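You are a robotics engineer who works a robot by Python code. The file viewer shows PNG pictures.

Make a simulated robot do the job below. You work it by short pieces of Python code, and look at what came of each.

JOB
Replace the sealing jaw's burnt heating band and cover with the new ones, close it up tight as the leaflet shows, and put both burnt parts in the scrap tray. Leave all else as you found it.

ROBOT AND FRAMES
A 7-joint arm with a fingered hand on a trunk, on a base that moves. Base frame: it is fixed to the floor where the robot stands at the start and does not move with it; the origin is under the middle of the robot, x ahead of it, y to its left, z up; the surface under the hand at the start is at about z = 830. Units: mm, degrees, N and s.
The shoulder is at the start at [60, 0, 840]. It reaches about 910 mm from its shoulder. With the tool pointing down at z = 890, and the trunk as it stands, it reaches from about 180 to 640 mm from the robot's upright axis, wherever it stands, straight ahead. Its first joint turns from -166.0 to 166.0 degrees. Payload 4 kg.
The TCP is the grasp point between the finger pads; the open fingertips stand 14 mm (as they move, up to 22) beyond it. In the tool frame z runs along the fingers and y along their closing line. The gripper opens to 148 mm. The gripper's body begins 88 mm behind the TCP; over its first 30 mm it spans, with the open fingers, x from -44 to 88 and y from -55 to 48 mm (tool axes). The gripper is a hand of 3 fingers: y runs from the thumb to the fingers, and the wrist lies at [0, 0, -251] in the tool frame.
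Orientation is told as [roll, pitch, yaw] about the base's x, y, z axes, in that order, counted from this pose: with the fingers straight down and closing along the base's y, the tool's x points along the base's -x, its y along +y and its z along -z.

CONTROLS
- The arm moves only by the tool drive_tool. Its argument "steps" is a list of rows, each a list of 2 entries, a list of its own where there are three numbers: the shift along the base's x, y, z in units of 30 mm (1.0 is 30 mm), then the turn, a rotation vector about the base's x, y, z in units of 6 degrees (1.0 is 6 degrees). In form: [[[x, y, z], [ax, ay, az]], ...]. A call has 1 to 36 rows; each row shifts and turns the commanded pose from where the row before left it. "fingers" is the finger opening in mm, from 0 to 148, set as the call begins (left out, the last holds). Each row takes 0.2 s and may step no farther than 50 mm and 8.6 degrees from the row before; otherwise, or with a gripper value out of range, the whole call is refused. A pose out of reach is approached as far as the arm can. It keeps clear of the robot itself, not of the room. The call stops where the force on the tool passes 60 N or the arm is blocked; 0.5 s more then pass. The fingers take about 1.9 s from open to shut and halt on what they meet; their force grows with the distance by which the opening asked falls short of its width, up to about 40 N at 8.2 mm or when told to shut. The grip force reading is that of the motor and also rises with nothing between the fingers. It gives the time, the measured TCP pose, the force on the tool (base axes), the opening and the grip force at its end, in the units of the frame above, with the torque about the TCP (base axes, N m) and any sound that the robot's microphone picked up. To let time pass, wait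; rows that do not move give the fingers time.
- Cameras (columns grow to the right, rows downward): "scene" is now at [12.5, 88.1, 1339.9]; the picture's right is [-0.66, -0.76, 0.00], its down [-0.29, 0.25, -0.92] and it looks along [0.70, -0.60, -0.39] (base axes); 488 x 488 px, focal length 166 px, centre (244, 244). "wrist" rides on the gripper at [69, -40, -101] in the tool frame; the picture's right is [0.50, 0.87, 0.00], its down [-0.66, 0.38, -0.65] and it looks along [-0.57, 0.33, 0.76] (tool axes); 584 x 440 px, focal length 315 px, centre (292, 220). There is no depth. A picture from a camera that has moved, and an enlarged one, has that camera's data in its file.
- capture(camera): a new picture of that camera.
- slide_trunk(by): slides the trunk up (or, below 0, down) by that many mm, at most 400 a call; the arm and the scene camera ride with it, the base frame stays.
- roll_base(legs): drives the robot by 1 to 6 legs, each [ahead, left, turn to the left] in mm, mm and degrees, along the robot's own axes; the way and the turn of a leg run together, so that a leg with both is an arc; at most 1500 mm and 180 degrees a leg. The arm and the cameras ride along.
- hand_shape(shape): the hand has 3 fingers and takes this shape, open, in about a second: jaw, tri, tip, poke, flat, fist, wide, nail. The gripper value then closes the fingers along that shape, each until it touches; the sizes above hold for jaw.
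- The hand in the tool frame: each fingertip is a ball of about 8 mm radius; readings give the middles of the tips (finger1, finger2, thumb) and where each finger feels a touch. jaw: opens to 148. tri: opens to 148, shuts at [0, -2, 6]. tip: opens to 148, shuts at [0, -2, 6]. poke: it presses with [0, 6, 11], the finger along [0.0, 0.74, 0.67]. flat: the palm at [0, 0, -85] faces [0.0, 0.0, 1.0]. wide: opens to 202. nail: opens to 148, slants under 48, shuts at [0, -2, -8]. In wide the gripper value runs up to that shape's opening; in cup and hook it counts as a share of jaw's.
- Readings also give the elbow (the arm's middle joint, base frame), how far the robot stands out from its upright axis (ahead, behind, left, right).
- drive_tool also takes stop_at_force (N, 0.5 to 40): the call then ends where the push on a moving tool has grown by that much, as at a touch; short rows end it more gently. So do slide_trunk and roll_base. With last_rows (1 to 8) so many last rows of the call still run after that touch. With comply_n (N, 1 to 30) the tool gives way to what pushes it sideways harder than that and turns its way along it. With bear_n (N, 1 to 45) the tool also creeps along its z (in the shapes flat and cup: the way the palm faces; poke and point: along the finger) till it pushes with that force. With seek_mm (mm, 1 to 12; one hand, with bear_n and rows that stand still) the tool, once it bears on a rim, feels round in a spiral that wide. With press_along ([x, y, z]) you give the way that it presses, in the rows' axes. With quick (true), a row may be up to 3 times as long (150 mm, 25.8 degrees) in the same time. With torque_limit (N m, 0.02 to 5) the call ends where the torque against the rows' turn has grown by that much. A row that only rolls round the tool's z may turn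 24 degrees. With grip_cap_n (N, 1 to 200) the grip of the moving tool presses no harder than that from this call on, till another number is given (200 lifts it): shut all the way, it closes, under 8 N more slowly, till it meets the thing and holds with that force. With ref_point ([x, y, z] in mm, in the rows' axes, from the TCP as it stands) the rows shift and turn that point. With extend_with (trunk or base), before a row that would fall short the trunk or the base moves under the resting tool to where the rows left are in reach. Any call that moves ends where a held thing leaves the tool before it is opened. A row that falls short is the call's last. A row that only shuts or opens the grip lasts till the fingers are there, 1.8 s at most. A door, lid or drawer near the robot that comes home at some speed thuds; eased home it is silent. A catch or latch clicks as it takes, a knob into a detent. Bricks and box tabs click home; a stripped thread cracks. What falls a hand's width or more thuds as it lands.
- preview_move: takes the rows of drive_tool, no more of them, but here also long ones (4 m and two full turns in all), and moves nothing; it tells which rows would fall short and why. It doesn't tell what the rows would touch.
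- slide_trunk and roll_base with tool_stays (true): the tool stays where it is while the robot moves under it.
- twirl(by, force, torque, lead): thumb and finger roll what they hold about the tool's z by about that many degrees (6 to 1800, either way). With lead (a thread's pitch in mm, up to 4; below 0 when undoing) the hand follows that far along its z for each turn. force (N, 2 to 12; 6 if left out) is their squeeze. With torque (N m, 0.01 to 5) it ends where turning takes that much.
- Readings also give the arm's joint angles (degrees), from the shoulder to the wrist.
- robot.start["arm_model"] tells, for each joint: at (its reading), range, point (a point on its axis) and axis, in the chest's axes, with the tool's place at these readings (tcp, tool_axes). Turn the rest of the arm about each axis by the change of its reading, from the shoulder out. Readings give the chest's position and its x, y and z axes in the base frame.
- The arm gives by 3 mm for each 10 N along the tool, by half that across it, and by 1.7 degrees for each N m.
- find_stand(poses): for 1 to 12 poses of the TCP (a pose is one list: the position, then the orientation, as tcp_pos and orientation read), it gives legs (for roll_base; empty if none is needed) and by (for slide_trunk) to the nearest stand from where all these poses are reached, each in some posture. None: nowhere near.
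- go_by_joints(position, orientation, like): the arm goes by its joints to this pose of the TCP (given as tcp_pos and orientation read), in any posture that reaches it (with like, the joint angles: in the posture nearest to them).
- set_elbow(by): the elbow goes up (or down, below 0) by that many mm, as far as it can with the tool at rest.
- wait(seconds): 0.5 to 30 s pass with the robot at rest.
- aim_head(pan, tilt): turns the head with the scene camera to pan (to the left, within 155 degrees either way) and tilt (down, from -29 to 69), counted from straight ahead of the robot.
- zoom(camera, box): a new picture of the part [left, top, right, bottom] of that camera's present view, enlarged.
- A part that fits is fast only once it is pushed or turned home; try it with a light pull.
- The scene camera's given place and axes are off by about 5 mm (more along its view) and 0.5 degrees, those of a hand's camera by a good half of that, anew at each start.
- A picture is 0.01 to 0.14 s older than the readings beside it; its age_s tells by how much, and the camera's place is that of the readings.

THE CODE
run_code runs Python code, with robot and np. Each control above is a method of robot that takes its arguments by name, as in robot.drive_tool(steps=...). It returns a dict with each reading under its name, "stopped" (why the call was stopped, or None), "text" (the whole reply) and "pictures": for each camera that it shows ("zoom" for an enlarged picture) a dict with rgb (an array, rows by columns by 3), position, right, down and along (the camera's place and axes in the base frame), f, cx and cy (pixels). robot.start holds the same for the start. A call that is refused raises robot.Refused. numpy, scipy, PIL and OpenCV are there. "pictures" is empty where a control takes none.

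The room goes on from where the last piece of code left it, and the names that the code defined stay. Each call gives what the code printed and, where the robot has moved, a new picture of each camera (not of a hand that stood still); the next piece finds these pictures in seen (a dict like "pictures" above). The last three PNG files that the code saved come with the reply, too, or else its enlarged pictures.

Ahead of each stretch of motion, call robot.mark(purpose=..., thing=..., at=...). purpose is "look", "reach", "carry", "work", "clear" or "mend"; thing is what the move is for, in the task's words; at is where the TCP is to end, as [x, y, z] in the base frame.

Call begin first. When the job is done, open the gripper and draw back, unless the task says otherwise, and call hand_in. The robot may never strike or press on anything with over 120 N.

Request:
begin()

```text
The code runs in /workdir/runs/start0.
time: 0.0
tcp_pos: [262.1, -190.3, 994.6]
orientation: [0.0, -0.1, 0.0]
contact_force: [0.0, -0.1, -0.7]
wrist_torque: [0.05, -0.01, 0.0]
finger_gap: 147.9
finger_force: 0.0
shape: jaw
fingertips: [[70.9, 40.8, 6.9], [-71.4, 40.4, 6.4], [-0.6, -81.8, 6.5]]
joint angles: [4.3, -15.6, -28.8, 97.0, -7.5, 96.6, -123.0]
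elbow: [-1.0, -12.4, 1171.1]
trunk travel left (down, up): [-275.0, 315.0]
robot x, y, heading: [-1.9, 0.3, 0.1]
stands out: [345.0, 285.0, 359.0, 281.0]
chest position: [0.6, -0.2, 840.0]
chest axes: [[1.0, 0.0, 0.0], [0.0, 1.0, 0.0], [0.0, 0.0, 1.0]]
head pan, tilt: [-40.9, 22.7]
at 0 s; pictures: scene, wrist
```

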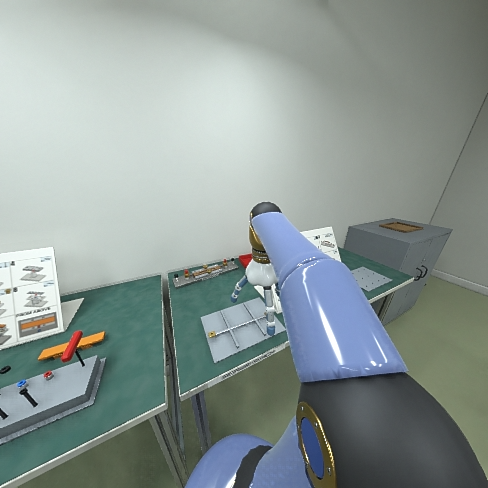

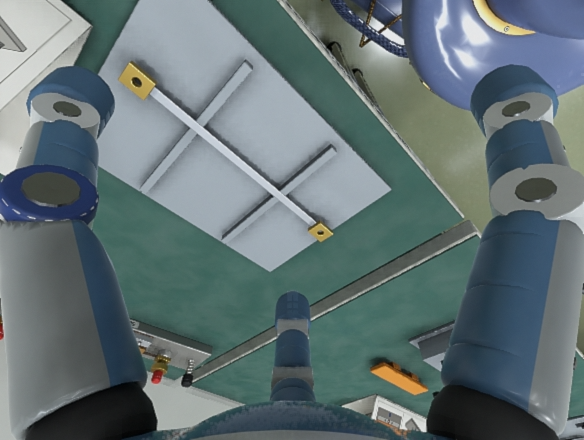

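```python
import numpy as np, json
from PIL import Image
print({k:(v if k not in('pictures',) else None) for k,v in robot.start.items()})
for k,v in robot.start['pictures'].items():
    print(k,{a:b for a,b in v.items() if a!='rgb'})
z=robot.zoom(camera='scene',box=[0,230,120,350])
z=robot.zoom(camera='scene',box=[160,220,300,380])
z=robot.zoom(camera='scene',box=[280,200,420,340])
```

```text
{'stopped': None, 'text': 'time: 0.0\ntcp_pos: [262.1, -190.3, 994.6]\norientation: [0.0, -0.1, 0.0]\ncontact_force: [0.0, -0.1, -0.7]\nwrist_torque: [0.05, -0.01, 0.0]\nfinger_gap: 147.9\nfinger_force: 0.0\nshape: jaw\nfingertips: [[70.9, 40.8, 6.9], [-71.4, 40.4, 6.4], [-0.6, -81.8, 6.5]]\njoint angles: [4.3, -15.6, -28.8, 97.0, -7.5, 96.6, -123.0]\nelbow: [-1.0, -12.4, 1171.1]\ntrunk travel left (down, up): [-275.0, 315.0]\nrobot x, y, heading: [-1.9, 0.3, 0.1]\nstands out: [345.0, 285.0, 359.0, 281.0]\nchest position: [0.6, -0.2, 840.0]\nchest axes: [[1.0, 0.0, 0.0], [0.0, 1.0, 0.0], [0.0, 0.0, 1.0]]\nhead pan, tilt: [-40.9, 22.7]', 'time': 0.0, 'tcp_pos': [262.1, -190.3, 994.6], 'orientation': [0.0, -0.1, 0.0], 'contact_force': [0.0, -0.1, -0.7], 'wrist_torque': [0.05, -0.01, 0.0], 'finger_gap': 147.9, 'finger_force': 0.0, 'shape': 'jaw', 'fingertips': [[70.9, 40.8, 6.9], [-71.4, 40.4, 6.4], [-0.6, -81.8, 6.5]], 'joint angles': [4.3, -15.6, -28.8, 97.0, -7.5, 96.6, -123.0], 'elbow': [-1.0, -12.4, 1171.1], 'trunk travel left (down, up)': [-275.0, 315.0], 'robot x, y, heading': [-1.9, 0.3, 0.1], 'stands out': [345.0, 285.0, 359.0, 281.0], 'chest position': [0.6, -0.2, 840.0], 'chest axes': [[1.0, 0.0, 0.0], [0.0, 1.0, 0.0], [0.0, 0.0, 1.0]], 'head pan, tilt': [-40.9, 22.7], 'pictures': None, 'arm_model': {'at': [4.28, -15.58, -28.79, 97.04, -7.48, 96.63, -123.04], 'range': [[-164.0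, 164.0], [-84.0, 118.0], [-147.0, 147.0], [2.0, 147.0], [-164.0, 164.0], [-115.0, 115.0], [-172.0, 172.0]], 'point': [[60.0, 0.0, -161.7], [60.0, 0.0, 0.2], [33.0, 2.0, 97.5], [-0.7, -13.1, 333.0], [79.4, -70.9, 380.9], [262.5, -190.0, 406.3], [262.5, -190.0, 336.3]], 'axis': [[0.0, 0.0, -1.0], [0.0745, 0.9972, 0.0], [-0.2678, 0.02, 0.9633], [0.5279, 0.8394, 0.1293], [0.8327, -0.5415, 0.1154], [0.5452, 0.8383, 0.0], [0.0, 0.0, -1.0]], 'slides': [False, False, False, False, False, False, False], 'tcp': [262.5, -190.0, 155.6], 'tool_axes': [[-1.0, 0.0, 0.0], [0.0, 1.0, 0.0], [0.0, 0.0, -1.0]]}}
scene {'position': array([  12.5,   88.1, 1339.9]), 'right': array([-0.6552, -0.7554,  0.    ]), 'down': array([-0.2916,  0.2529, -0.9225]), 'along': array([ 0.6969, -0.6045, -0.386 ]), 'f': 165.8, 'cx': 244.0, 'cy': 244.0, 'age_s': 0.084}
wrist {'position': array([ 193.4, -228.9, 1096. ]), 'right': array([-4.988e-01,  8.667e-01,  2.000e-04]), 'down': array([0.656 , 0.3775, 0.6535]), 'along': array([ 0.5664,  0.3262, -0.7568]), 'f': 315.3, 'cx': 292.0, 'cy': 220.0, 'age_s': 0.106}
at 0 s; pictures: 002_zoom.png, 003_zoom.png, 004_zoom.png
```

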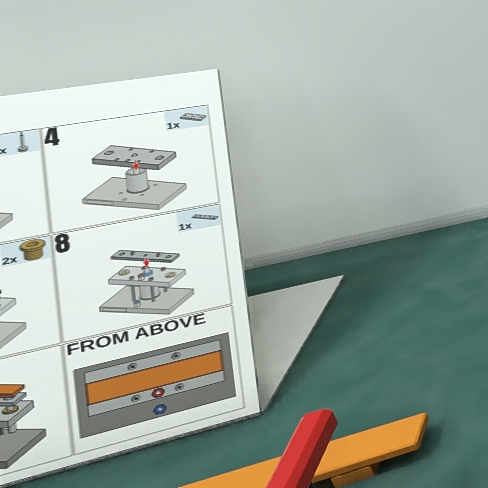

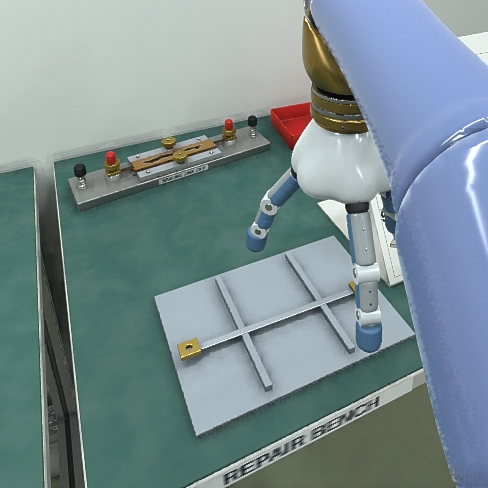

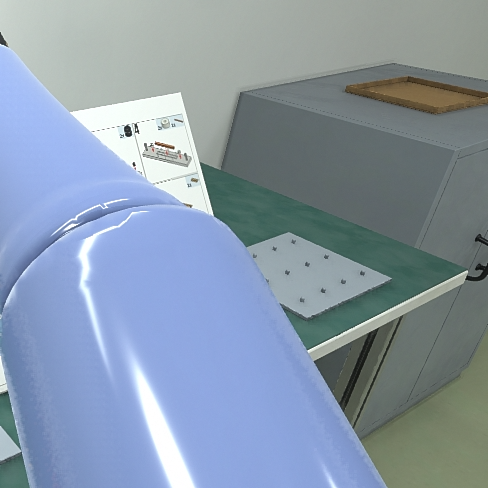

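```python
def ray(p,u,v):
    d=np.array(p['along'])+np.array(p['right'])*(u-p['cx'])/p['f']+np.array(p['down'])*(v-p['cy'])/p['f']
    return d/np.linalg.norm(d)
def atz(p,u,v,z):
    d=ray(p,u,v); o=np.array(p['position']); return o+d*(z-o[2])/d[2]
def proj(p,X):
    d=np.array(X,float)-np.array(p['position'])
    w=d@np.array(p['along'])
    return np.array([p['cx']+p['f']*(d@np.array(p['right']))/w,p['cy']+p['f']*(d@np.array(p['down']))/w])
np.set_printoptions(precision=1,suppress=True)
S=robot.start['pictures']['scene']
for n,(u,v) in dict(frontleft=(181,399),backleft=(168,272),frontright=(414,278),jawL=(180,284),jawR=(237,265),plateFL=(216,364),plateBL=(204,316),plateBR=(256,288),tray=(245,260),leaf=(340,260),studplate=(370,280),lb_fr=(165,408)).items():
    print(n,atz(S,u,v,830))
z=robot.zoom(camera='scene',box=[168,240,248,300])
print({a:b for a,b in z['pictures']['zoom'].items() if a!='rgb'}, z['pictures']['zoom']['rgb'].shape)
z=robot.zoom(camera='scene',box=[0,310,120,430])
z=robot.zoom(camera='wrist',box=[60,300,260,440])
```

```text
frontleft [287.5  55.  830. ]
backleft [ 904.7 -114.7  830. ]
frontright [  -18.3 -1088.5   830. ]
jawL [ 749.4 -123.   830. ]
jawR [ 709.8 -460.1  830. ]
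plateFL [301.2 -54.1 830. ]
plateBL [ 484.6 -114.4  830. ]
plateBR [ 474.9 -390.5  830. ]
tray [ 726.1 -539.5  830. ]
leaf [  323.1 -1004.1   830. ]
studplate [ 130.5 -889.1  830. ]
lb_fr [295.5  90.3 830. ]
{'position': array([  12.5,   88.1, 1339.9]), 'right': array([-0.7, -0.8,  0. ]), 'down': array([-0.3,  0.3, -0.9]), 'along': array([ 0.7, -0.6, -0.4]), 'f': 1011.3, 'cx': 463.6, 'cy': 85.4, 'age_s': 0.084} (488, 488, 3)
at 0 s; pictures: 005_zoom.png, 006_zoom.png, 007_zoom.png
```

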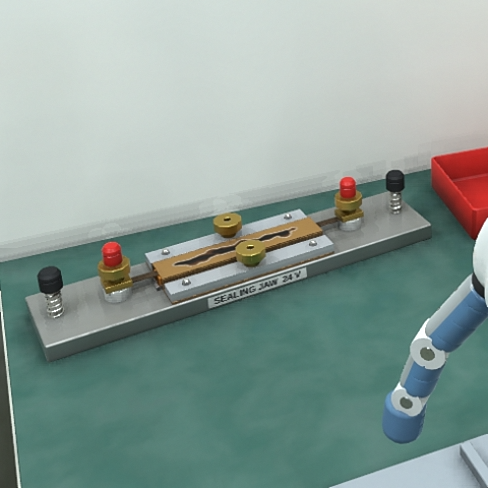

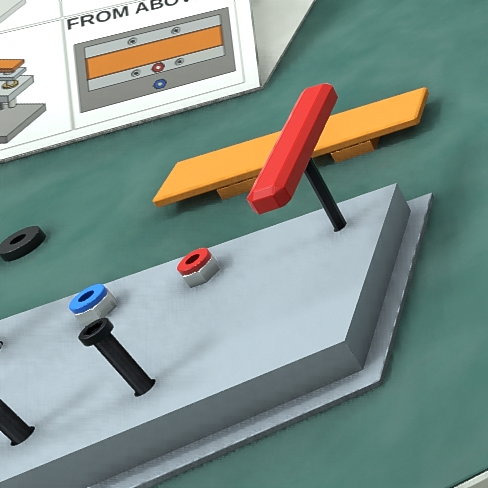

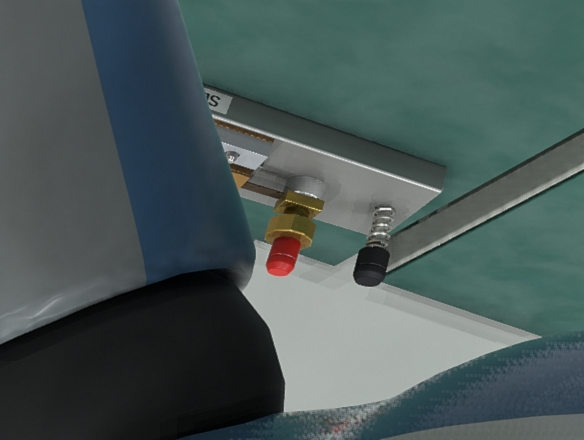

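```python
z=robot.zoom(camera='wrist',box=[0,0,140,120])
z=robot.zoom(camera='scene',box=[295,220,355,280])
z=robot.zoom(camera='wrist',box=[90,20,400,280])
```

```text
at 0 s; pictures: 008_zoom.png, 009_zoom.png, 010_zoom.png
```

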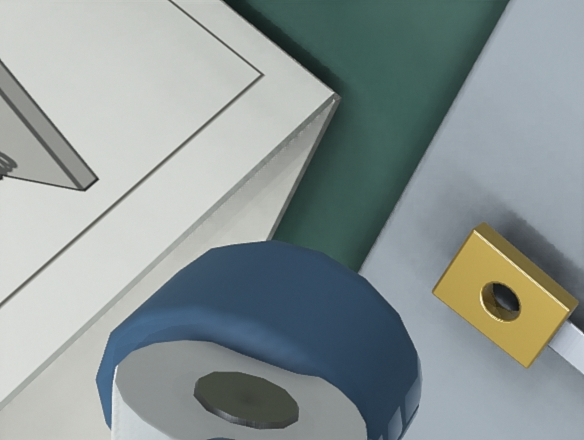

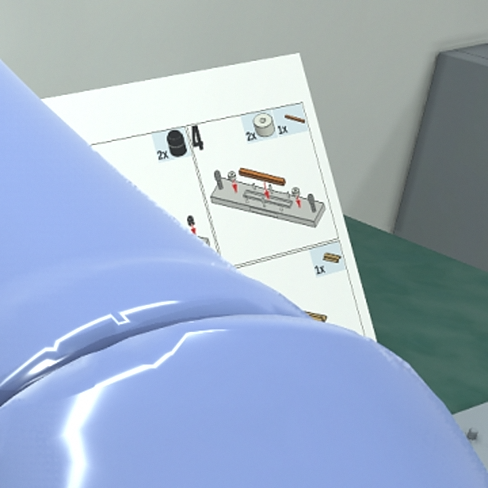

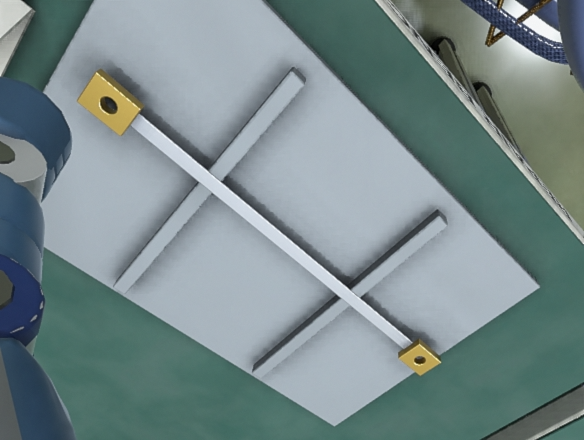

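```python
def tri(*obs):
    A=np.zeros((3,3));b=np.zeros(3);R=[]
    for p,u,v in obs:
        d=ray(p,u,v);o=np.array(p['position'],float);M=np.eye(3)-np.outer(d,d);A+=M;b+=M@o;R.append((M,o))
    X=np.linalg.solve(A,b)
    return X,[round(float(np.linalg.norm(M@(X-o))),1) for M,o in R]
def Z(cam,box):
    return robot.zoom(camera=cam,box=box)['pictures']['zoom']
a=Z('scene',[160,220,300,380]); s1=Z('scene',[168,240,248,300]); w1=Z('wrist',[60,300,260,440]); w2=Z('wrist',[90,20,400,280])
print('eyeL',tri((a,189,347),(w2,419,359)))
print('plate FL',tri((a,196,433),(w2,540,287)))
print('plate BL',tri((a,155,296),(w2,334,425)))
print('redcap',tri((s1,111,246),(w1,280,269)))
print('blackcap',tri((s1,48,271),(w1,369,279)))
print('jaw corner',tri((s1,47,349),(w1,441,188)))
```

```text
eyeL (array([377.8, -88.9, 851.7]), [1.3, 1.3])
plate FL (array([303.4, -51.1, 838. ]), [1.1, 1.1])
plate BL (array([477.7, -98.8, 837.6]), [2.3, 2.3])
redcap (array([ 740.5, -159.9,  893.9]), [4.7, 4.7])
blackcap (array([ 749.6, -110.6,  886.2]), [4.8, 4.8])
jaw corner (array([712.2, -89.8, 843.8]), [3.5, 3.5])
at 0 s; pictures: 012_zoom.png, 013_zoom.png, 014_zoom.png
```

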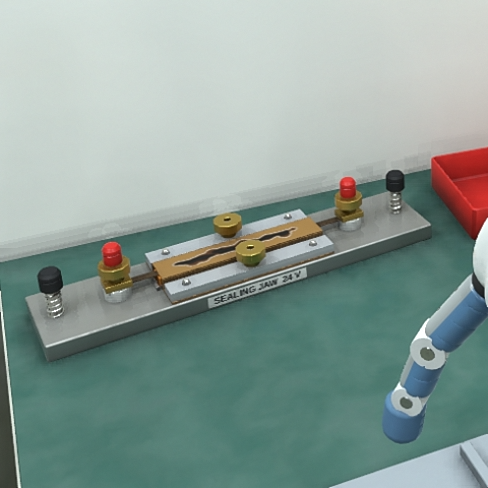

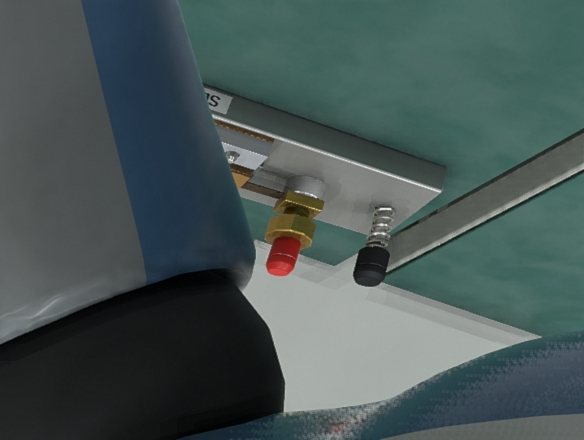

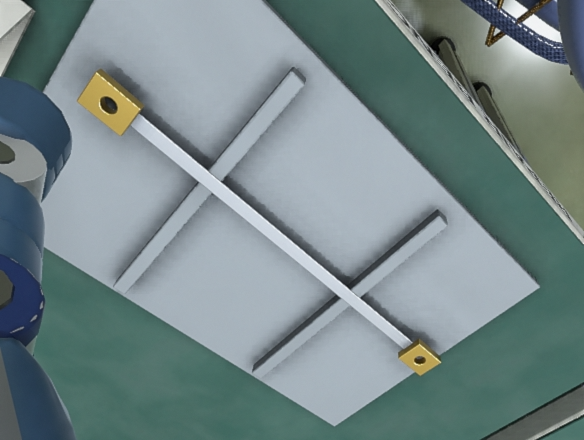

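```python
for n,(u,v,z) in dict(capR=(347,182,893),blackR=(395,174,886),nutF=(251,247,872),nutB=(227,217,872),trayc=(434,160,860),cornerFR=(431,228,844)).items():
    print(n,atz(s1,u,v,z))
for yaw in (0,-15,75,-105):
    r=robot.find_stand(poses=[[740,-160,880,0,0,yaw],[680,-400,880,0,0,yaw],[740,-160,950,0,0,yaw],[350,-200,850,0,0,yaw]])
    print(yaw,r['text'])
r=robot.find_stand(poses=[[740,-160,880,0,0,-15],[680,-400,880,0,0,-15],[700,-560,900,0,0,-15]]);print(r)
```

```text
capR [ 714.3 -376.8  893. ]
blackR [ 708.5 -428.3  886. ]
nutF [ 703.8 -267.4  872. ]
nutB [ 763.5 -277.   872. ]
trayc [ 746.6 -507.7  860. ]
cornerFR [ 662.9 -435.1  844. ]
0 legs: [[225.0, -375.0, 0.0]]
by: 0.0
-15 legs: [[225.0, -375.0, 0.0]]
by: 0.0
75 legs: [[225.0, -375.0, 0.0]]
by: 0.0
-105 legs: [[225.0, -300.0, 0.0]]
by: 0.0
{'stopped': None, 'text': 'legs: [[225.0, -300.0, 0.0]]\nby: 0.0', 'legs': [[225.0, -300.0, 0.0]], 'by': 0.0, 'pictures': {}}
at 0 s; pictures: scene, wrist
```

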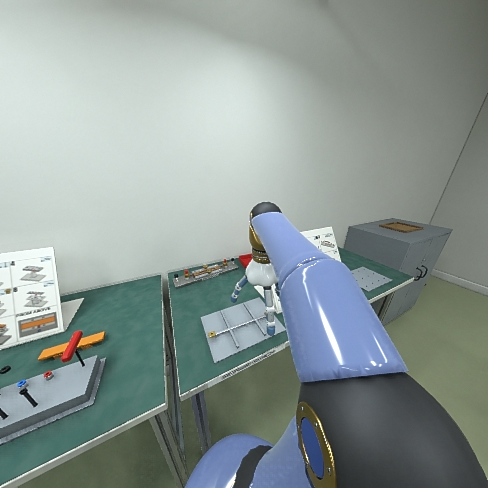

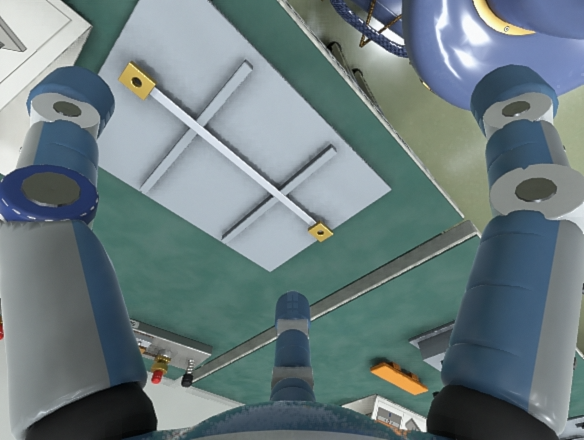

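```python
robot.mark(purpose='reach',thing='sealing jaw',at=[262,-190,1295])
r=robot.slide_trunk(by=300);print(r['text'])
robot.mark(purpose='look',thing='bench edge and own base',at=[262,-190,1295])
r=robot.aim_head(pan=-35,tilt=62);print(r['text'])
```

```text
time: 4.2
tcp_pos: [262.1, -189.3, 1296.5]
orientation: [0.0, -0.1, 0.0]
contact_force: [-0.1, -0.5, 0.1]
wrist_torque: [-0.01, 0.01, 0.0]
finger_gap: 147.9
finger_force: 0.0
shape: jaw
fingertips: [[70.9, 40.8, 6.9], [-71.4, 40.4, 6.4], [-0.6, -81.8, 6.5]]
joint angles: [4.4, -15.5, -28.7, 96.5, -7.4, 97.1, -123.2]
elbow: [-1.8, -11.6, 1468.8]
trunk travel left (down, up): [-575.0, 15.0]
robot x, y, heading: [-1.9, 0.3, 0.1]
stands out: [345.0, 285.0, 359.0, 281.0]
chest position: [-0.1, -0.6, 1136.7]
chest axes: [[1.0, 0.0, 0.0], [0.0, 1.0, 0.0], [0.0, 0.0, 1.0]]
head pan, tilt: [-40.9, 22.7]
time: 5.7
tcp_pos: [262.1, -189.3, 1296.8]
orientation: [0.0, -0.1, 0.0]
contact_force: [0.1, 0.4, 0.1]
wrist_torque: [-0.03, 0.0, -0.03]
finger_gap: 147.9
finger_force: 0.1
shape: jaw
fingertips: [[70.9, 40.8, 6.9], [-71.4, 40.4, 6.4], [-0.6, -81.8, 6.5]]
joint angles: [4.4, -15.5, -28.7, 96.5, -7.4, 97.1, -123.2]
elbow: [-1.8, -11.6, 1468.8]
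trunk travel left (down, up): [-575.0, 15.0]
robot x, y, heading: [-1.9, 0.3, 0.1]
stands out: [345.0, 285.0, 294.0, 281.0]
chest position: [-0.1, -0.6, 1136.8]
chest axes: [[1.0, 0.0, 0.0], [0.0, 1.0, 0.0], [0.0, 0.0, 1.0]]
head pan, tilt: [-35.0, 61.9]
at 6 s; pictures: scene, wrist
```

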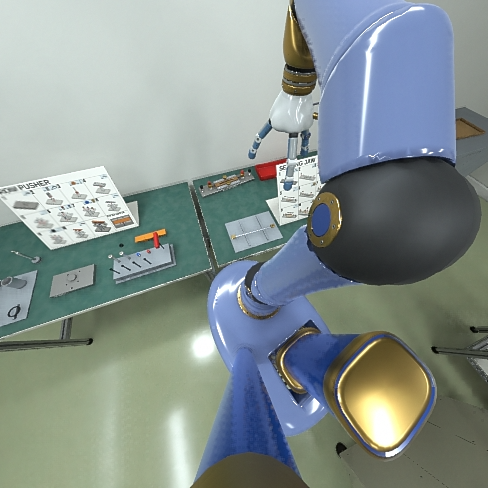

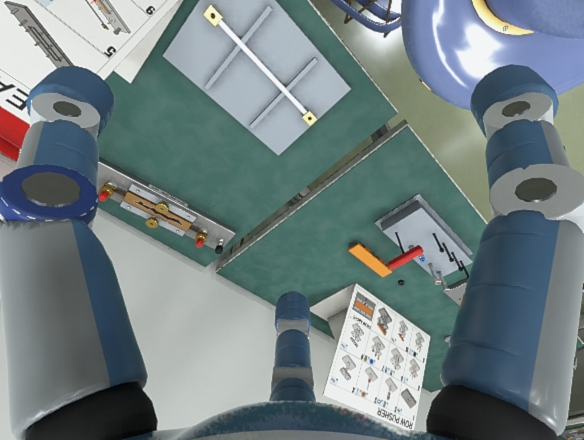

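```python
S=seen['scene'];W=seen['wrist'];S1,W1=S,W
print({a:b for a,b in S.items() if a!='rgb'})
for z in (780,820,860,900,940):
    print(z,'S',[tuple(atz(S,u,v,z)[:2].round()) for u,v in [(208,310),(210,285),(225,266),(245,260),(262,262),(215,350),(290,434)]])
    print(z,'W',[tuple(atz(W,u,v,z)[:2].round()) for u,v in [(404,0),(402,20),(410,65),(440,97),(470,108)]])
a=Z('scene',[190,240,350,400]); b=Z('scene',[262,150,342,230]); c=Z('wrist',[300,0,584,160])
```

```text
{'position': array([  -5.9,  113. , 1579.1]), 'right': array([-0.6, -0.8,  0. ]), 'down': array([-0.7,  0.5, -0.5]), 'along': array([ 0.4, -0.3, -0.9]), 'f': 165.8, 'cx': 244.0, 'cy': 244.0, 'age_s': 0.102}
780 S [(np.float64(160.0), np.float64(195.0)), (np.float64(254.0), np.float64(131.0)), (np.float64(295.0), np.float64(21.0)), (np.float64(263.0), np.float64(-82.0)), (np.float64(204.0), np.float64(-147.0)), (np.float64(10.0), np.float64(246.0)), (np.float64(-344.0), np.float64(160.0))]
780 W [(np.float64(160.0), np.float64(-41.0)), (np.float64(182.0), np.float64(-25.0)), (np.float64(228.0), np.float64(37.0)), (np.float64(241.0), np.float64(128.0)), (np.float64(227.0), np.float64(196.0))]
820 S [(np.float64(152.0), np.float64(191.0)), (np.float64(241.0), np.float64(130.0)), (np.float64(280.0), np.float64(25.0)), (np.float64(250.0), np.float64(-72.0)), (np.float64(193.0), np.float64(-134.0)), (np.float64(9.0), np.float64(239.0)), (np.float64(-327.0), np.float64(157.0))]
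820 W [(np.float64(162.0), np.float64(-53.0)), (np.float64(183.0), np.float64(-38.0)), (np.float64(225.0), np.float64(19.0)), (np.float64(238.0), np.float64(105.0)), (np.float64(225.0), np.float64(168.0))]
860 S [(np.float64(144.0), np.float64(186.0)), (np.float64(228.0), np.float64(130.0)), (np.float64(265.0), np.float64(30.0)), (np.float64(236.0), np.float64(-62.0)), (np.float64(183.0), np.float64(-121.0)), (np.float64(9.0), np.float64(233.0)), (np.float64(-310.0), np.float64(155.0))]
860 W [(np.float64(164.0), np.float64(-66.0)), (np.float64(184.0), np.float64(-51.0)), (np.float64(223.0), np.float64(2.0)), (np.float64(235.0), np.float64(81.0)), (np.float64(223.0), np.float64(141.0))]
900 S [(np.float64(135.0), np.float64(182.0)), (np.float64(215.0), np.float64(129.0)), (np.float64(250.0), np.float64(35.0)), (np.float64(223.0), np.float64(-53.0)), (np.float64(172.0), np.float64(-108.0)), (np.float64(8.0), np.float64(226.0)), (np.float64(-293.0), np.float64(153.0))]
900 W [(np.float64(167.0), np.float64(-78.0)), (np.float64(185.0), np.float64(-65.0)), (np.float64(221.0), np.float64(-15.0)), (np.float64(232.0), np.float64(58.0)), (np.float64(221.0), np.float64(113.0))]
940 S [(np.float64(127.0), np.float64(178.0)), (np.float64(202.0), np.float64(128.0)), (np.float64(234.0), np.float64(39.0)), (np.float64(209.0), np.float64(-43.0)), (np.float64(162.0), np.float64(-95.0)), (np.float64(7.0), np.float64(219.0)), (np.float64(-276.0), np.float64(150.0))]
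940 W [(np.float64(169.0), np.float64(-90.0)), (np.float64(185.0), np.float64(-78.0)), (np.float64(219.0), np.float64(-33.0)), (np.float64(229.0), np.float64(35.0)), (np.float64(219.0), np.float64(85.0))]
at 6 s; pictures: 024_zoom.png, 025_zoom.png, 026_zoom.png
```

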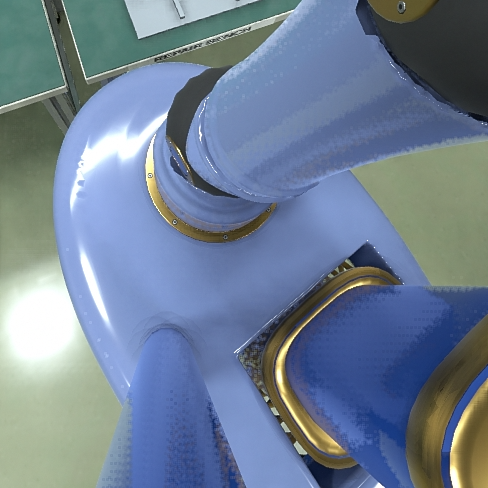

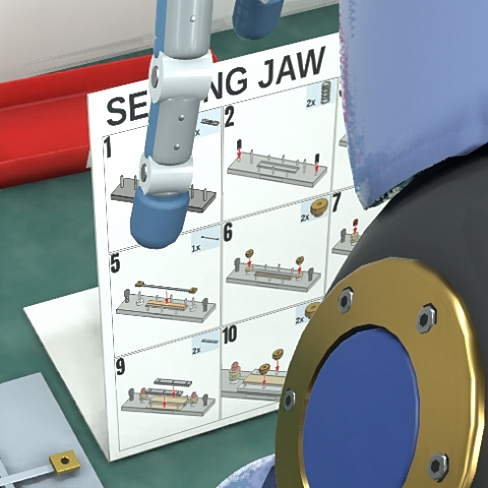

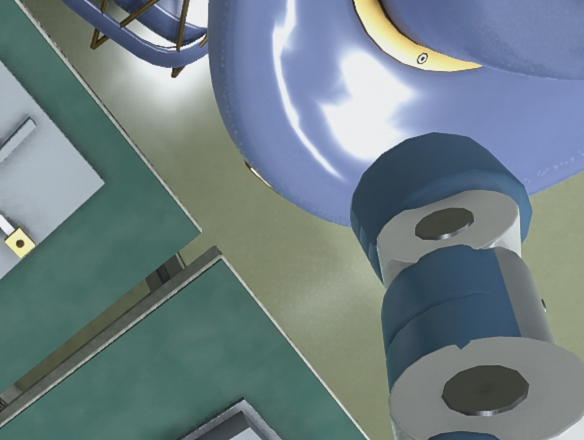

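```python
for z in (860,880,900,920,940,960,980):
    P=np.array([atz(a,u,v,z)[:2] for u,v in [(151,140),(146,170),(160,212),(190,235),(225,242),(255,231),(275,205)]])
    A=np.c_[2*P,np.ones(len(P))];s=np.linalg.lstsq(A,(P**2).sum(1),rcond=None)[0]
    Q=np.array([atz(c,u,v,z)[:2] for u,v in [(353,0),(362,25),(390,54),(430,70),(470,70)]])
    A=np.c_[2*Q,np.ones(len(Q))];t=np.linalg.lstsq(A,(Q**2).sum(1),rcond=None)[0]
    print(z,s[:2],np.sqrt(s[2]+s[0]**2+s[1]**2).round(1),t[:2],np.sqrt(t[2]+t[0]**2+t[1]**2).round(1))
for z in (780,820,860,900,940):
    print(z,'front plate',atz(c,257,175,z))
d=Z('wrist',[390,40,450,100])
e=Z('wrist',[80,150,260,290])
f=Z('scene',[195,160,275,210])
```

```text
860 [ 70.1 -23.8] 94.8 [19.3 58.7] 106.5
880 [ 68. -20.] 92.1 [25.8 47.9] 102.6
900 [ 65.9 -16.2] 89.5 [32.4 37.2] 98.6
920 [ 63.7 -12.4] 86.9 [38.9 26.4] 94.6
940 [61.6 -8.5] 84.2 [45.4 15.7] 90.7
960 [59.5 -4.7] 81.6 [51.9  4.9] 86.7
980 [57.4 -0.9] 79.0 [58.4 -5.8] 82.7
780 front plate [239.7  86.3 780. ]
820 front plate [236.7  65.8 820. ]
860 front plate [233.8  45.3 860. ]
900 front plate [230.8  24.8 900. ]
940 front plate [227.9   4.3 940. ]
at 6 s; pictures: 027_zoom.png, 028_zoom.png, 029_zoom.png
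```

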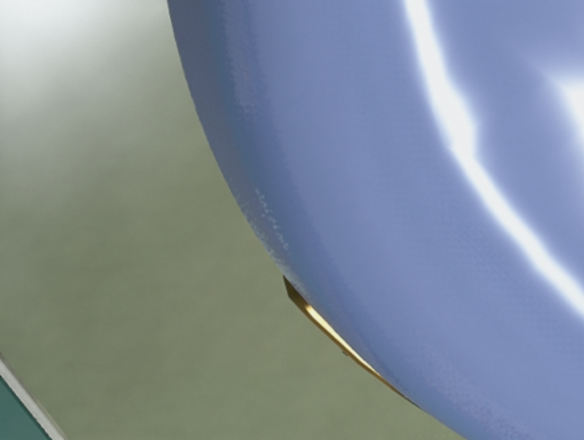

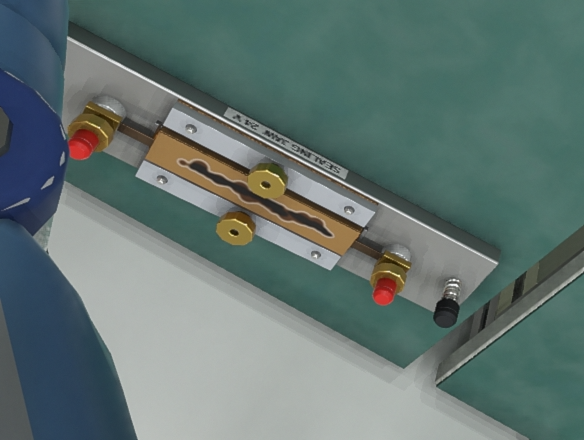

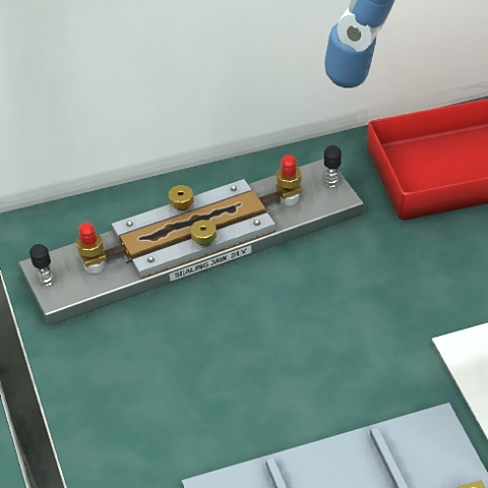

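```python
print('feet',atz(w2,445,45,40),atz(w2,485,90,40))
S0=robot.start['pictures']['scene'];W0=robot.start['pictures']['wrist']
g=Z('scene',[180,170,300,290])
h=Z('wrist',[0,0,200,150])
print('leaf corner',atz(b,108,461,833),atz(b,24,308,833))
print('bench corner',atz(c,201,233,833),atz(c,14,0,833), atz(a,86,80,833),atz(a,290,15,833))
```

```text
feet [322.9  -3.8  40. ] [347.5 104.2  40. ]
leaf corner [ 301.6 -339.   833. ] [ 484.8 -389.9  833. ]
bench corner [297.   52.7 833. ] [ 234.6 -181.5  833. ] [292.3  54.  833. ] [ 195.7 -283.5  833. ]
at 6 s; pictures: 030_zoom.png, 031_zoom.png
```

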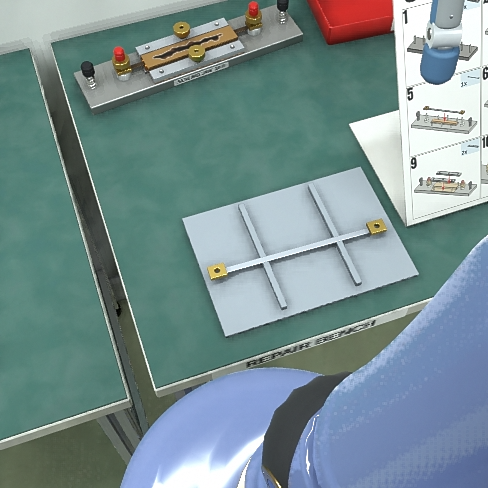

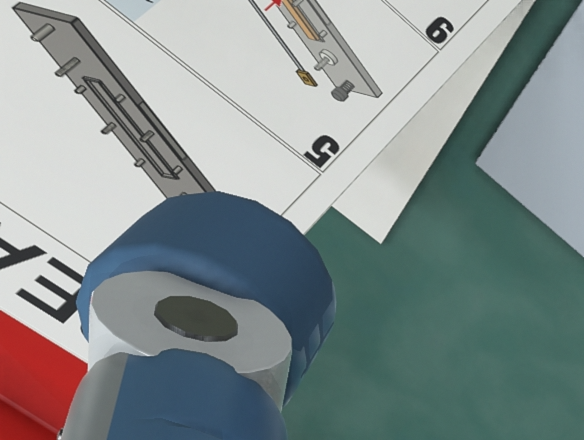

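```python
from scipy.spatial.transform import Rotation as Rot
R0=np.diag([-1.,1,-1])
def Rof(rpy): return Rot.from_euler('xyz',rpy,degrees=True).as_matrix()@R0
def rpyof(R): return Rot.from_matrix(R@R0).as_euler('xyz',degrees=True)
ST={'r':r}
def show(r,keys=('time','stopped','tcp_pos','orientation','contact_force','wrist_torque','finger_gap','finger_force','fingertips','joint angles','robot x, y, heading')):
    print(r['text'] if keys is None else '\n'.join(l for l in r['text'].split('\n') if not l.startswith(('chest','stands','head','trunk','shape','elbow'))))
def keep(r):
    ST['r']=r; return r
def pos(): return np.array(ST['r']['tcp_pos'],float)
def ori(): return np.array(ST['r']['orientation'],float)
def rows_path(P0,Ra,ways,v=35,w=7.5,ease=True):
    # ways: list of (pos, rpy or None); smooth rows through the way points
    pts=[np.array(P0,float)];Rs=[Ra]
    for p,o in ways:
        pts.append(np.array(p,float));Rs.append(Rs[-1] if o is None else Rof(o))
    cost=[]
    for i in range(len(pts)-1):
        ang=np.degrees(np.linalg.norm(Rot.from_matrix(Rs[i+1]@Rs[i].T).as_rotvec()))
        cost.append(max(np.linalg.norm(pts[i+1]-pts[i])/v,ang/w,1e-6))
    T=np.r_[0,np.cumsum(cost)]
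    n=max(1,int(np.ceil(T[-1]-1e-6)))
    if ease and n>=3:
        wts=np.r_[0.5,np.ones(n-1),0.6,0.3] if n>=4 else np.r_[0.6,np.ones(n-1),0.5]
    else: wts=np.ones(n)
    ts=np.r_[0,np.cumsum(wts)]/wts.sum()*T[-1]
    def at(t):
        i=min(max(np.searchsorted(T,t,side='right')-1,0),len(cost)-1);s=np.clip((t-T[i])/cost[i],0,1)
        dr=Rot.from_matrix(Rs[i+1]@Rs[i].T).as_rotvec()
        return pts[i]+s*(pts[i+1]-pts[i]),Rot.from_rotvec(dr*s).as_matrix()@Rs[i]
    rows=[];pp,RR=at(0)
    for t in ts[1:]:
        p,R=at(t)
        rows.append([list(map(float,(p-pp)/30)),list(map(float,np.degrees(Rot.from_matrix(R@RR.T).as_rotvec())/6))]);pp,RR=p,R
    return rows
def go(ways,v=35,w=7.5,ease=True,extra=0,quiet=False,**kw):
    rows=rows_path(pos(),Rof(ori()),ways,v,w,ease)+[[[0,0,0],[0,0,0]]]*extra
    r=keep(robot.drive_tool(steps=rows,**kw))
    if not quiet: show(r)
    return r
def prev(ways,v=35,w=7.5):
    print(robot.preview_move(steps=rows_path(pos(),Rof(ori()),ways,v,w))['text'])
nb=np.array([0.9646,-0.264,0]);lb=np.array([0.264,0.9646,0])
o=b['position'];d=ray(b,87,92);t=(-247-o@lb)/(d@lb);X=o+t*d;print('leaf top',X,X@nb)
prev([([210,-240,1260],[0,0,-98])])
```

```text
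leaf top [ 446.4 -378.2 1097. ] 530.4826260292158
every row is in reach
fingertips at the last pose, as now bent (base frame): [[261.0, -176.0, 1252.0], [241.0, -316.0, 1252.0], [129.0, -229.0, 1252.0]]
at 6 s; pictures: scene, wrist
```

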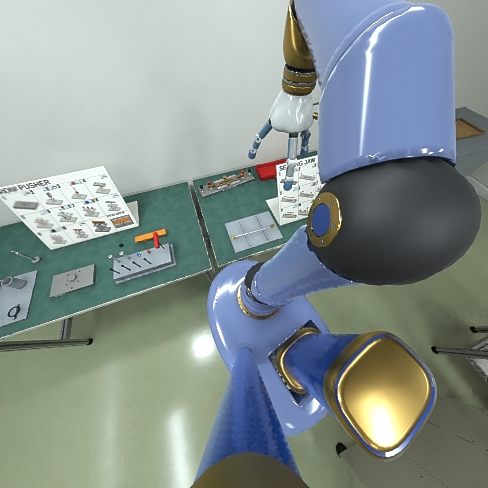

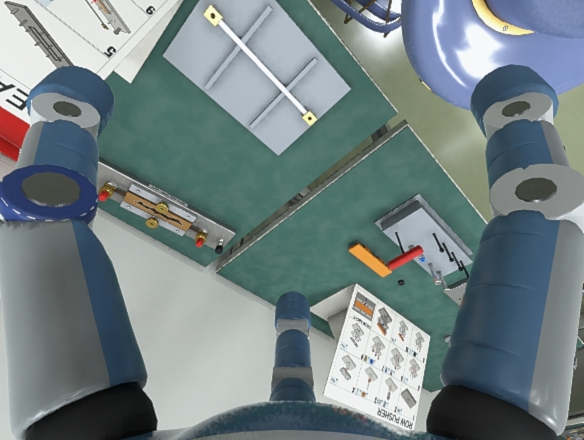

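```python
robot.mark(purpose='look',thing='leaflet',at=[215,-240,1240])
r=go([([215,-240,1240],[0,0,-98])])
```

```text
time: 9.2
tcp_pos: [214.2, -240.5, 1237.9]
orientation: [0.0, 0.0, -98.2]
contact_force: [-0.6, -0.3, -0.1]
wrist_torque: [-0.01, 0.01, -0.01]
finger_gap: 147.9
finger_force: 0.0
fingertips: [[70.9, 40.8, 6.9], [-71.4, 40.4, 6.4], [-0.6, -81.8, 6.5]]
joint angles: [25.3, -14.6, -25.1, 106.4, -6.0, 86.8, -41.2]
joints allow a turn about the tool's z of: [220.0, -180.0]
robot x, y, heading: [-1.9, 0.3, 0.1]
at 9 s; pictures: scene, wrist
```

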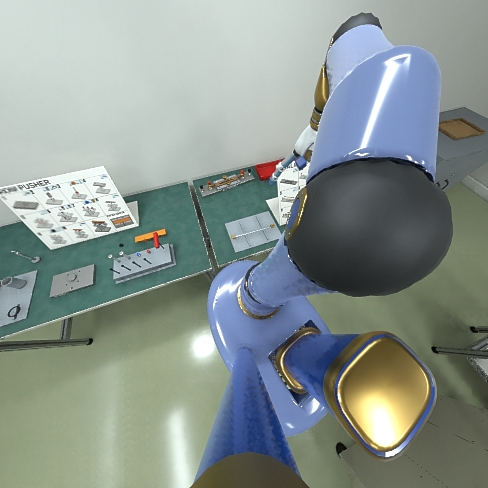

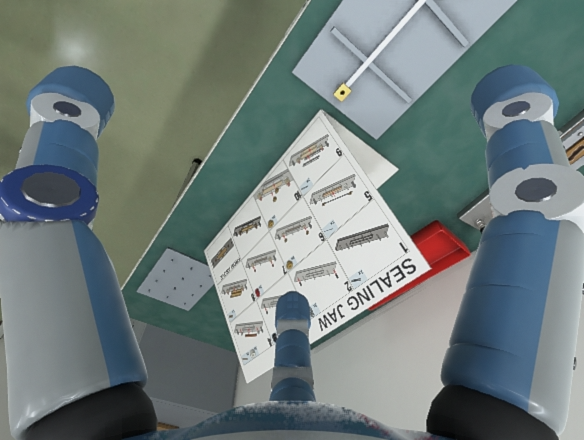

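```python
import cv2
def mosaic(cam,box,scale=6):
    # enlarged tiles stitched into one picture with its camera data
    base=robot.capture(camera=cam)['pictures'][cam];H,Wd=base['rgb'].shape[:2]
    l,t,rr,bb=box;out=np.zeros((int((bb-t)*scale),int((rr-l)*scale),3),np.uint8)
    tw,th=int(Wd/scale),int(H/scale)
    P=dict(base);P['f']=base['f']*scale;P['cx']=(base['cx']-l)*scale;P['cy']=(base['cy']-t)*scale
    for y in range(t,bb,th-4):
        for x in range(l,rr,tw-4):
            x0=min(x,Wd-tw);y0=min(y,H-th)
            z=Z(cam,[x0,y0,x0+tw,y0+th]);k=P['f']/z['f']
            M=np.array([[k,0,P['cx']-k*z['cx']+(k-1)*0.5],[0,k,P['cy']-k*z['cy']+(k-1)*0.5]])
            im=cv2.warpAffine(z['rgb'],M,(out.shape[1],out.shape[0]),flags=cv2.INTER_LINEAR)
            m=cv2.warpAffine(np.ones(z['rgb'].shape[:2],np.uint8)*255,M,(out.shape[1],out.shape[0]))>254
            out[m]=im[m]
    P['rgb']=out;return P
def save(im,name): Image.fromarray(im).save(name)
m=mosaic('wrist',[195,100,440,392])
src=np.float32([[430,268],[246,383],[204,251],[321,109]]);src=(src-[195,100])*6
Hh=cv2.getPerspectiveTransform(np.float32(src),np.float32([[0,0],[2000,0],[2000,1500],[0,1500]]))
L=cv2.warpPerspective(m['rgb'],Hh,(2000,1500),flags=cv2.INTER_CUBIC);save(L,'leaf.png')
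```

```text
at 9 s; pictures: leaf.png
```

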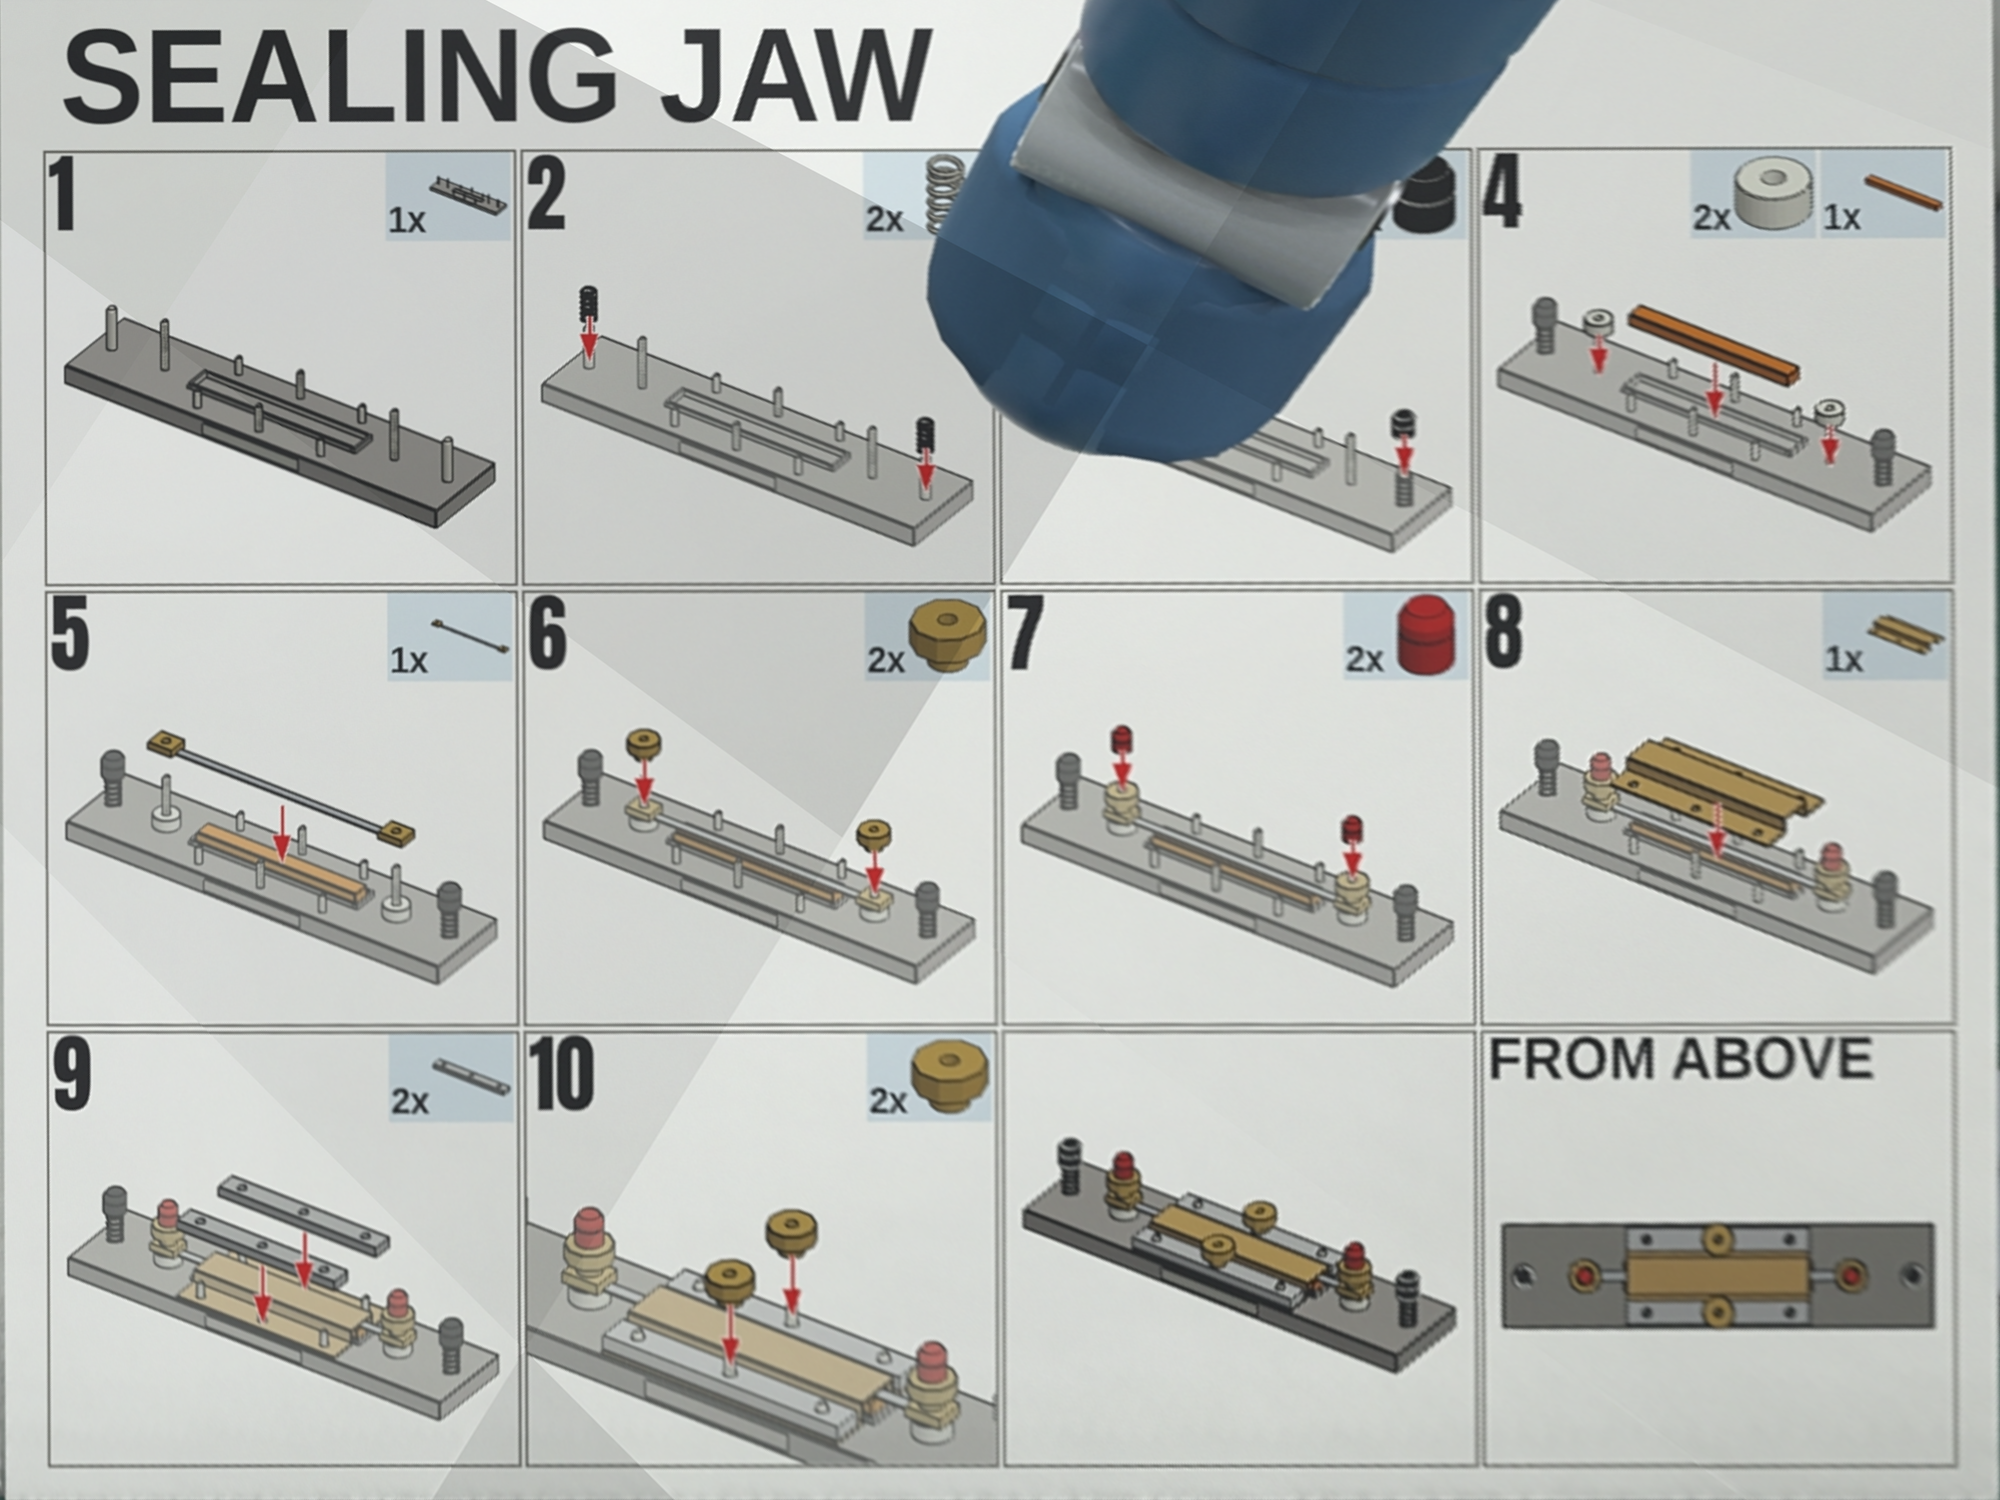

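```python
Wl=seen['wrist']
z1=Z('wrist',[110,230,260,345]); z2=Z('wrist',[360,190,500,320]); z3=Z('scene',[420,95,488,163])
```

```text
at 9 s; pictures: 052_zoom.png, 053_zoom.png, 054_zoom.png
```

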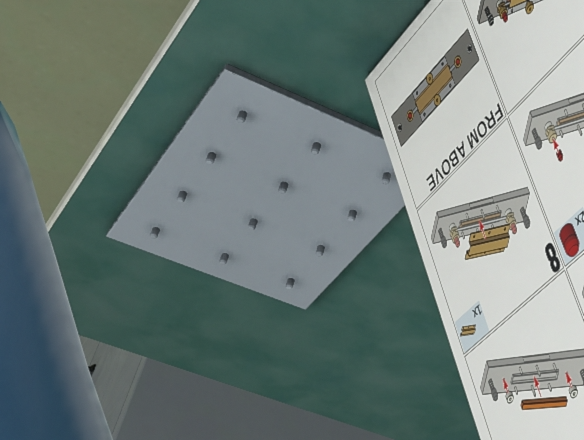

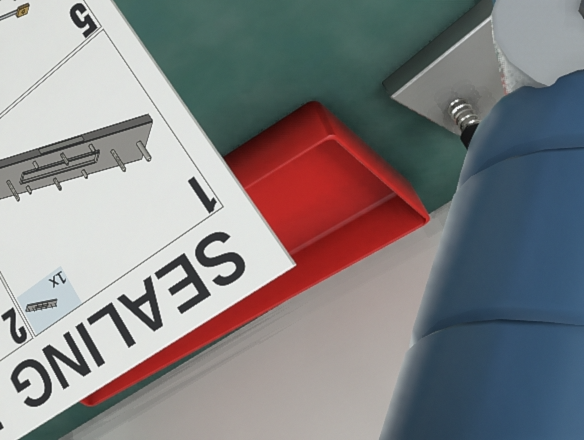

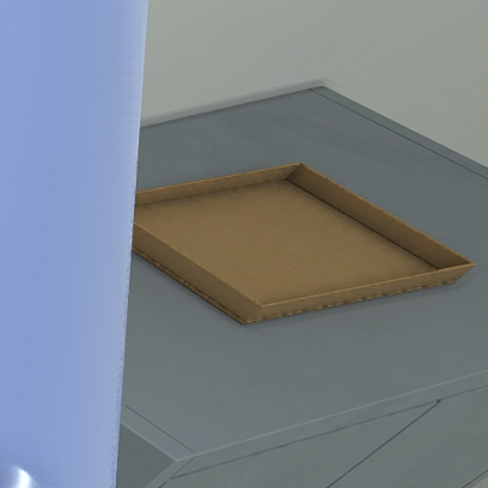

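```python
for z in (50,150,250,350):
    print(z,[ (p:=atz(c,u,v,z))[:2].round().tolist()+[round(float(np.hypot(*p[:2])))] for u,v in [(62,8),(95,40),(135,60),(175,72),(205,62)]])
    print(z,[ (p:=atz(W0,u,v,z))[:2].round().tolist()+[round(float(np.hypot(*p[:2])))] for u,v in [(330,2),(345,20),(370,38),(402,58)]])
print('right foot',atz(Wl,198,160,40), 'studplate',atz(z1,226,67,838),atz(z1,107,236,838),atz(z1,306,308,838))
print('tray',atz(z2,428,218,870),atz(z2,85,405,870),atz(z2,333,135,870))
save(cv2.resize(W0['rgb'][0:130,290:450],None,fx=5,fy=5,interpolation=cv2.INTER_CUBIC),'b0.png')
```

```text
50 [[259.0, -36.0, 262], [269.0, 41.0, 272], [258.0, 122.0, 285], [236.0, 197.0, 308], [197.0, 234.0, 305]]
50 [[239.0, -82.0, 253], [253.0, -21.0, 254], [253.0, 69.0, 262], [246.0, 187.0, 309]]
150 [[254.0, -51.0, 259], [263.0, 21.0, 264], [253.0, 96.0, 270], [233.0, 165.0, 286], [197.0, 199.0, 280]]
150 [[235.0, -96.0, 254], [247.0, -41.0, 250], [247.0, 40.0, 250], [241.0, 147.0, 283]]
250 [[249.0, -65.0, 258], [258.0, 1.0, 258], [248.0, 70.0, 258], [230.0, 134.0, 266], [196.0, 165.0, 256]]
250 [[230.0, -110.0, 255], [241.0, -61.0, 249], [241.0, 12.0, 242], [236.0, 108.0, 260]]
350 [[245.0, -79.0, 257], [252.0, -19.0, 253], [243.0, 44.0, 247], [227.0, 102.0, 249], [196.0, 130.0, 236]]
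350 [[226.0, -124.0, 258], [236.0, -81.0, 249], [236.0, -17.0, 236], [231.0, 68.0, 241]]
right foot [   56.8 -1027.7    40. ] studplate [ 114.1 -752.1  838. ] [  60.2 -951.3  838. ] [ 201.6 -988.4  838. ]
tray [ 734.7 -493.9  870. ] [ 638.2 -759.1  870. ] [ 629.7 -457.3  870. ]
at 9 s; pictures: b0.png
```

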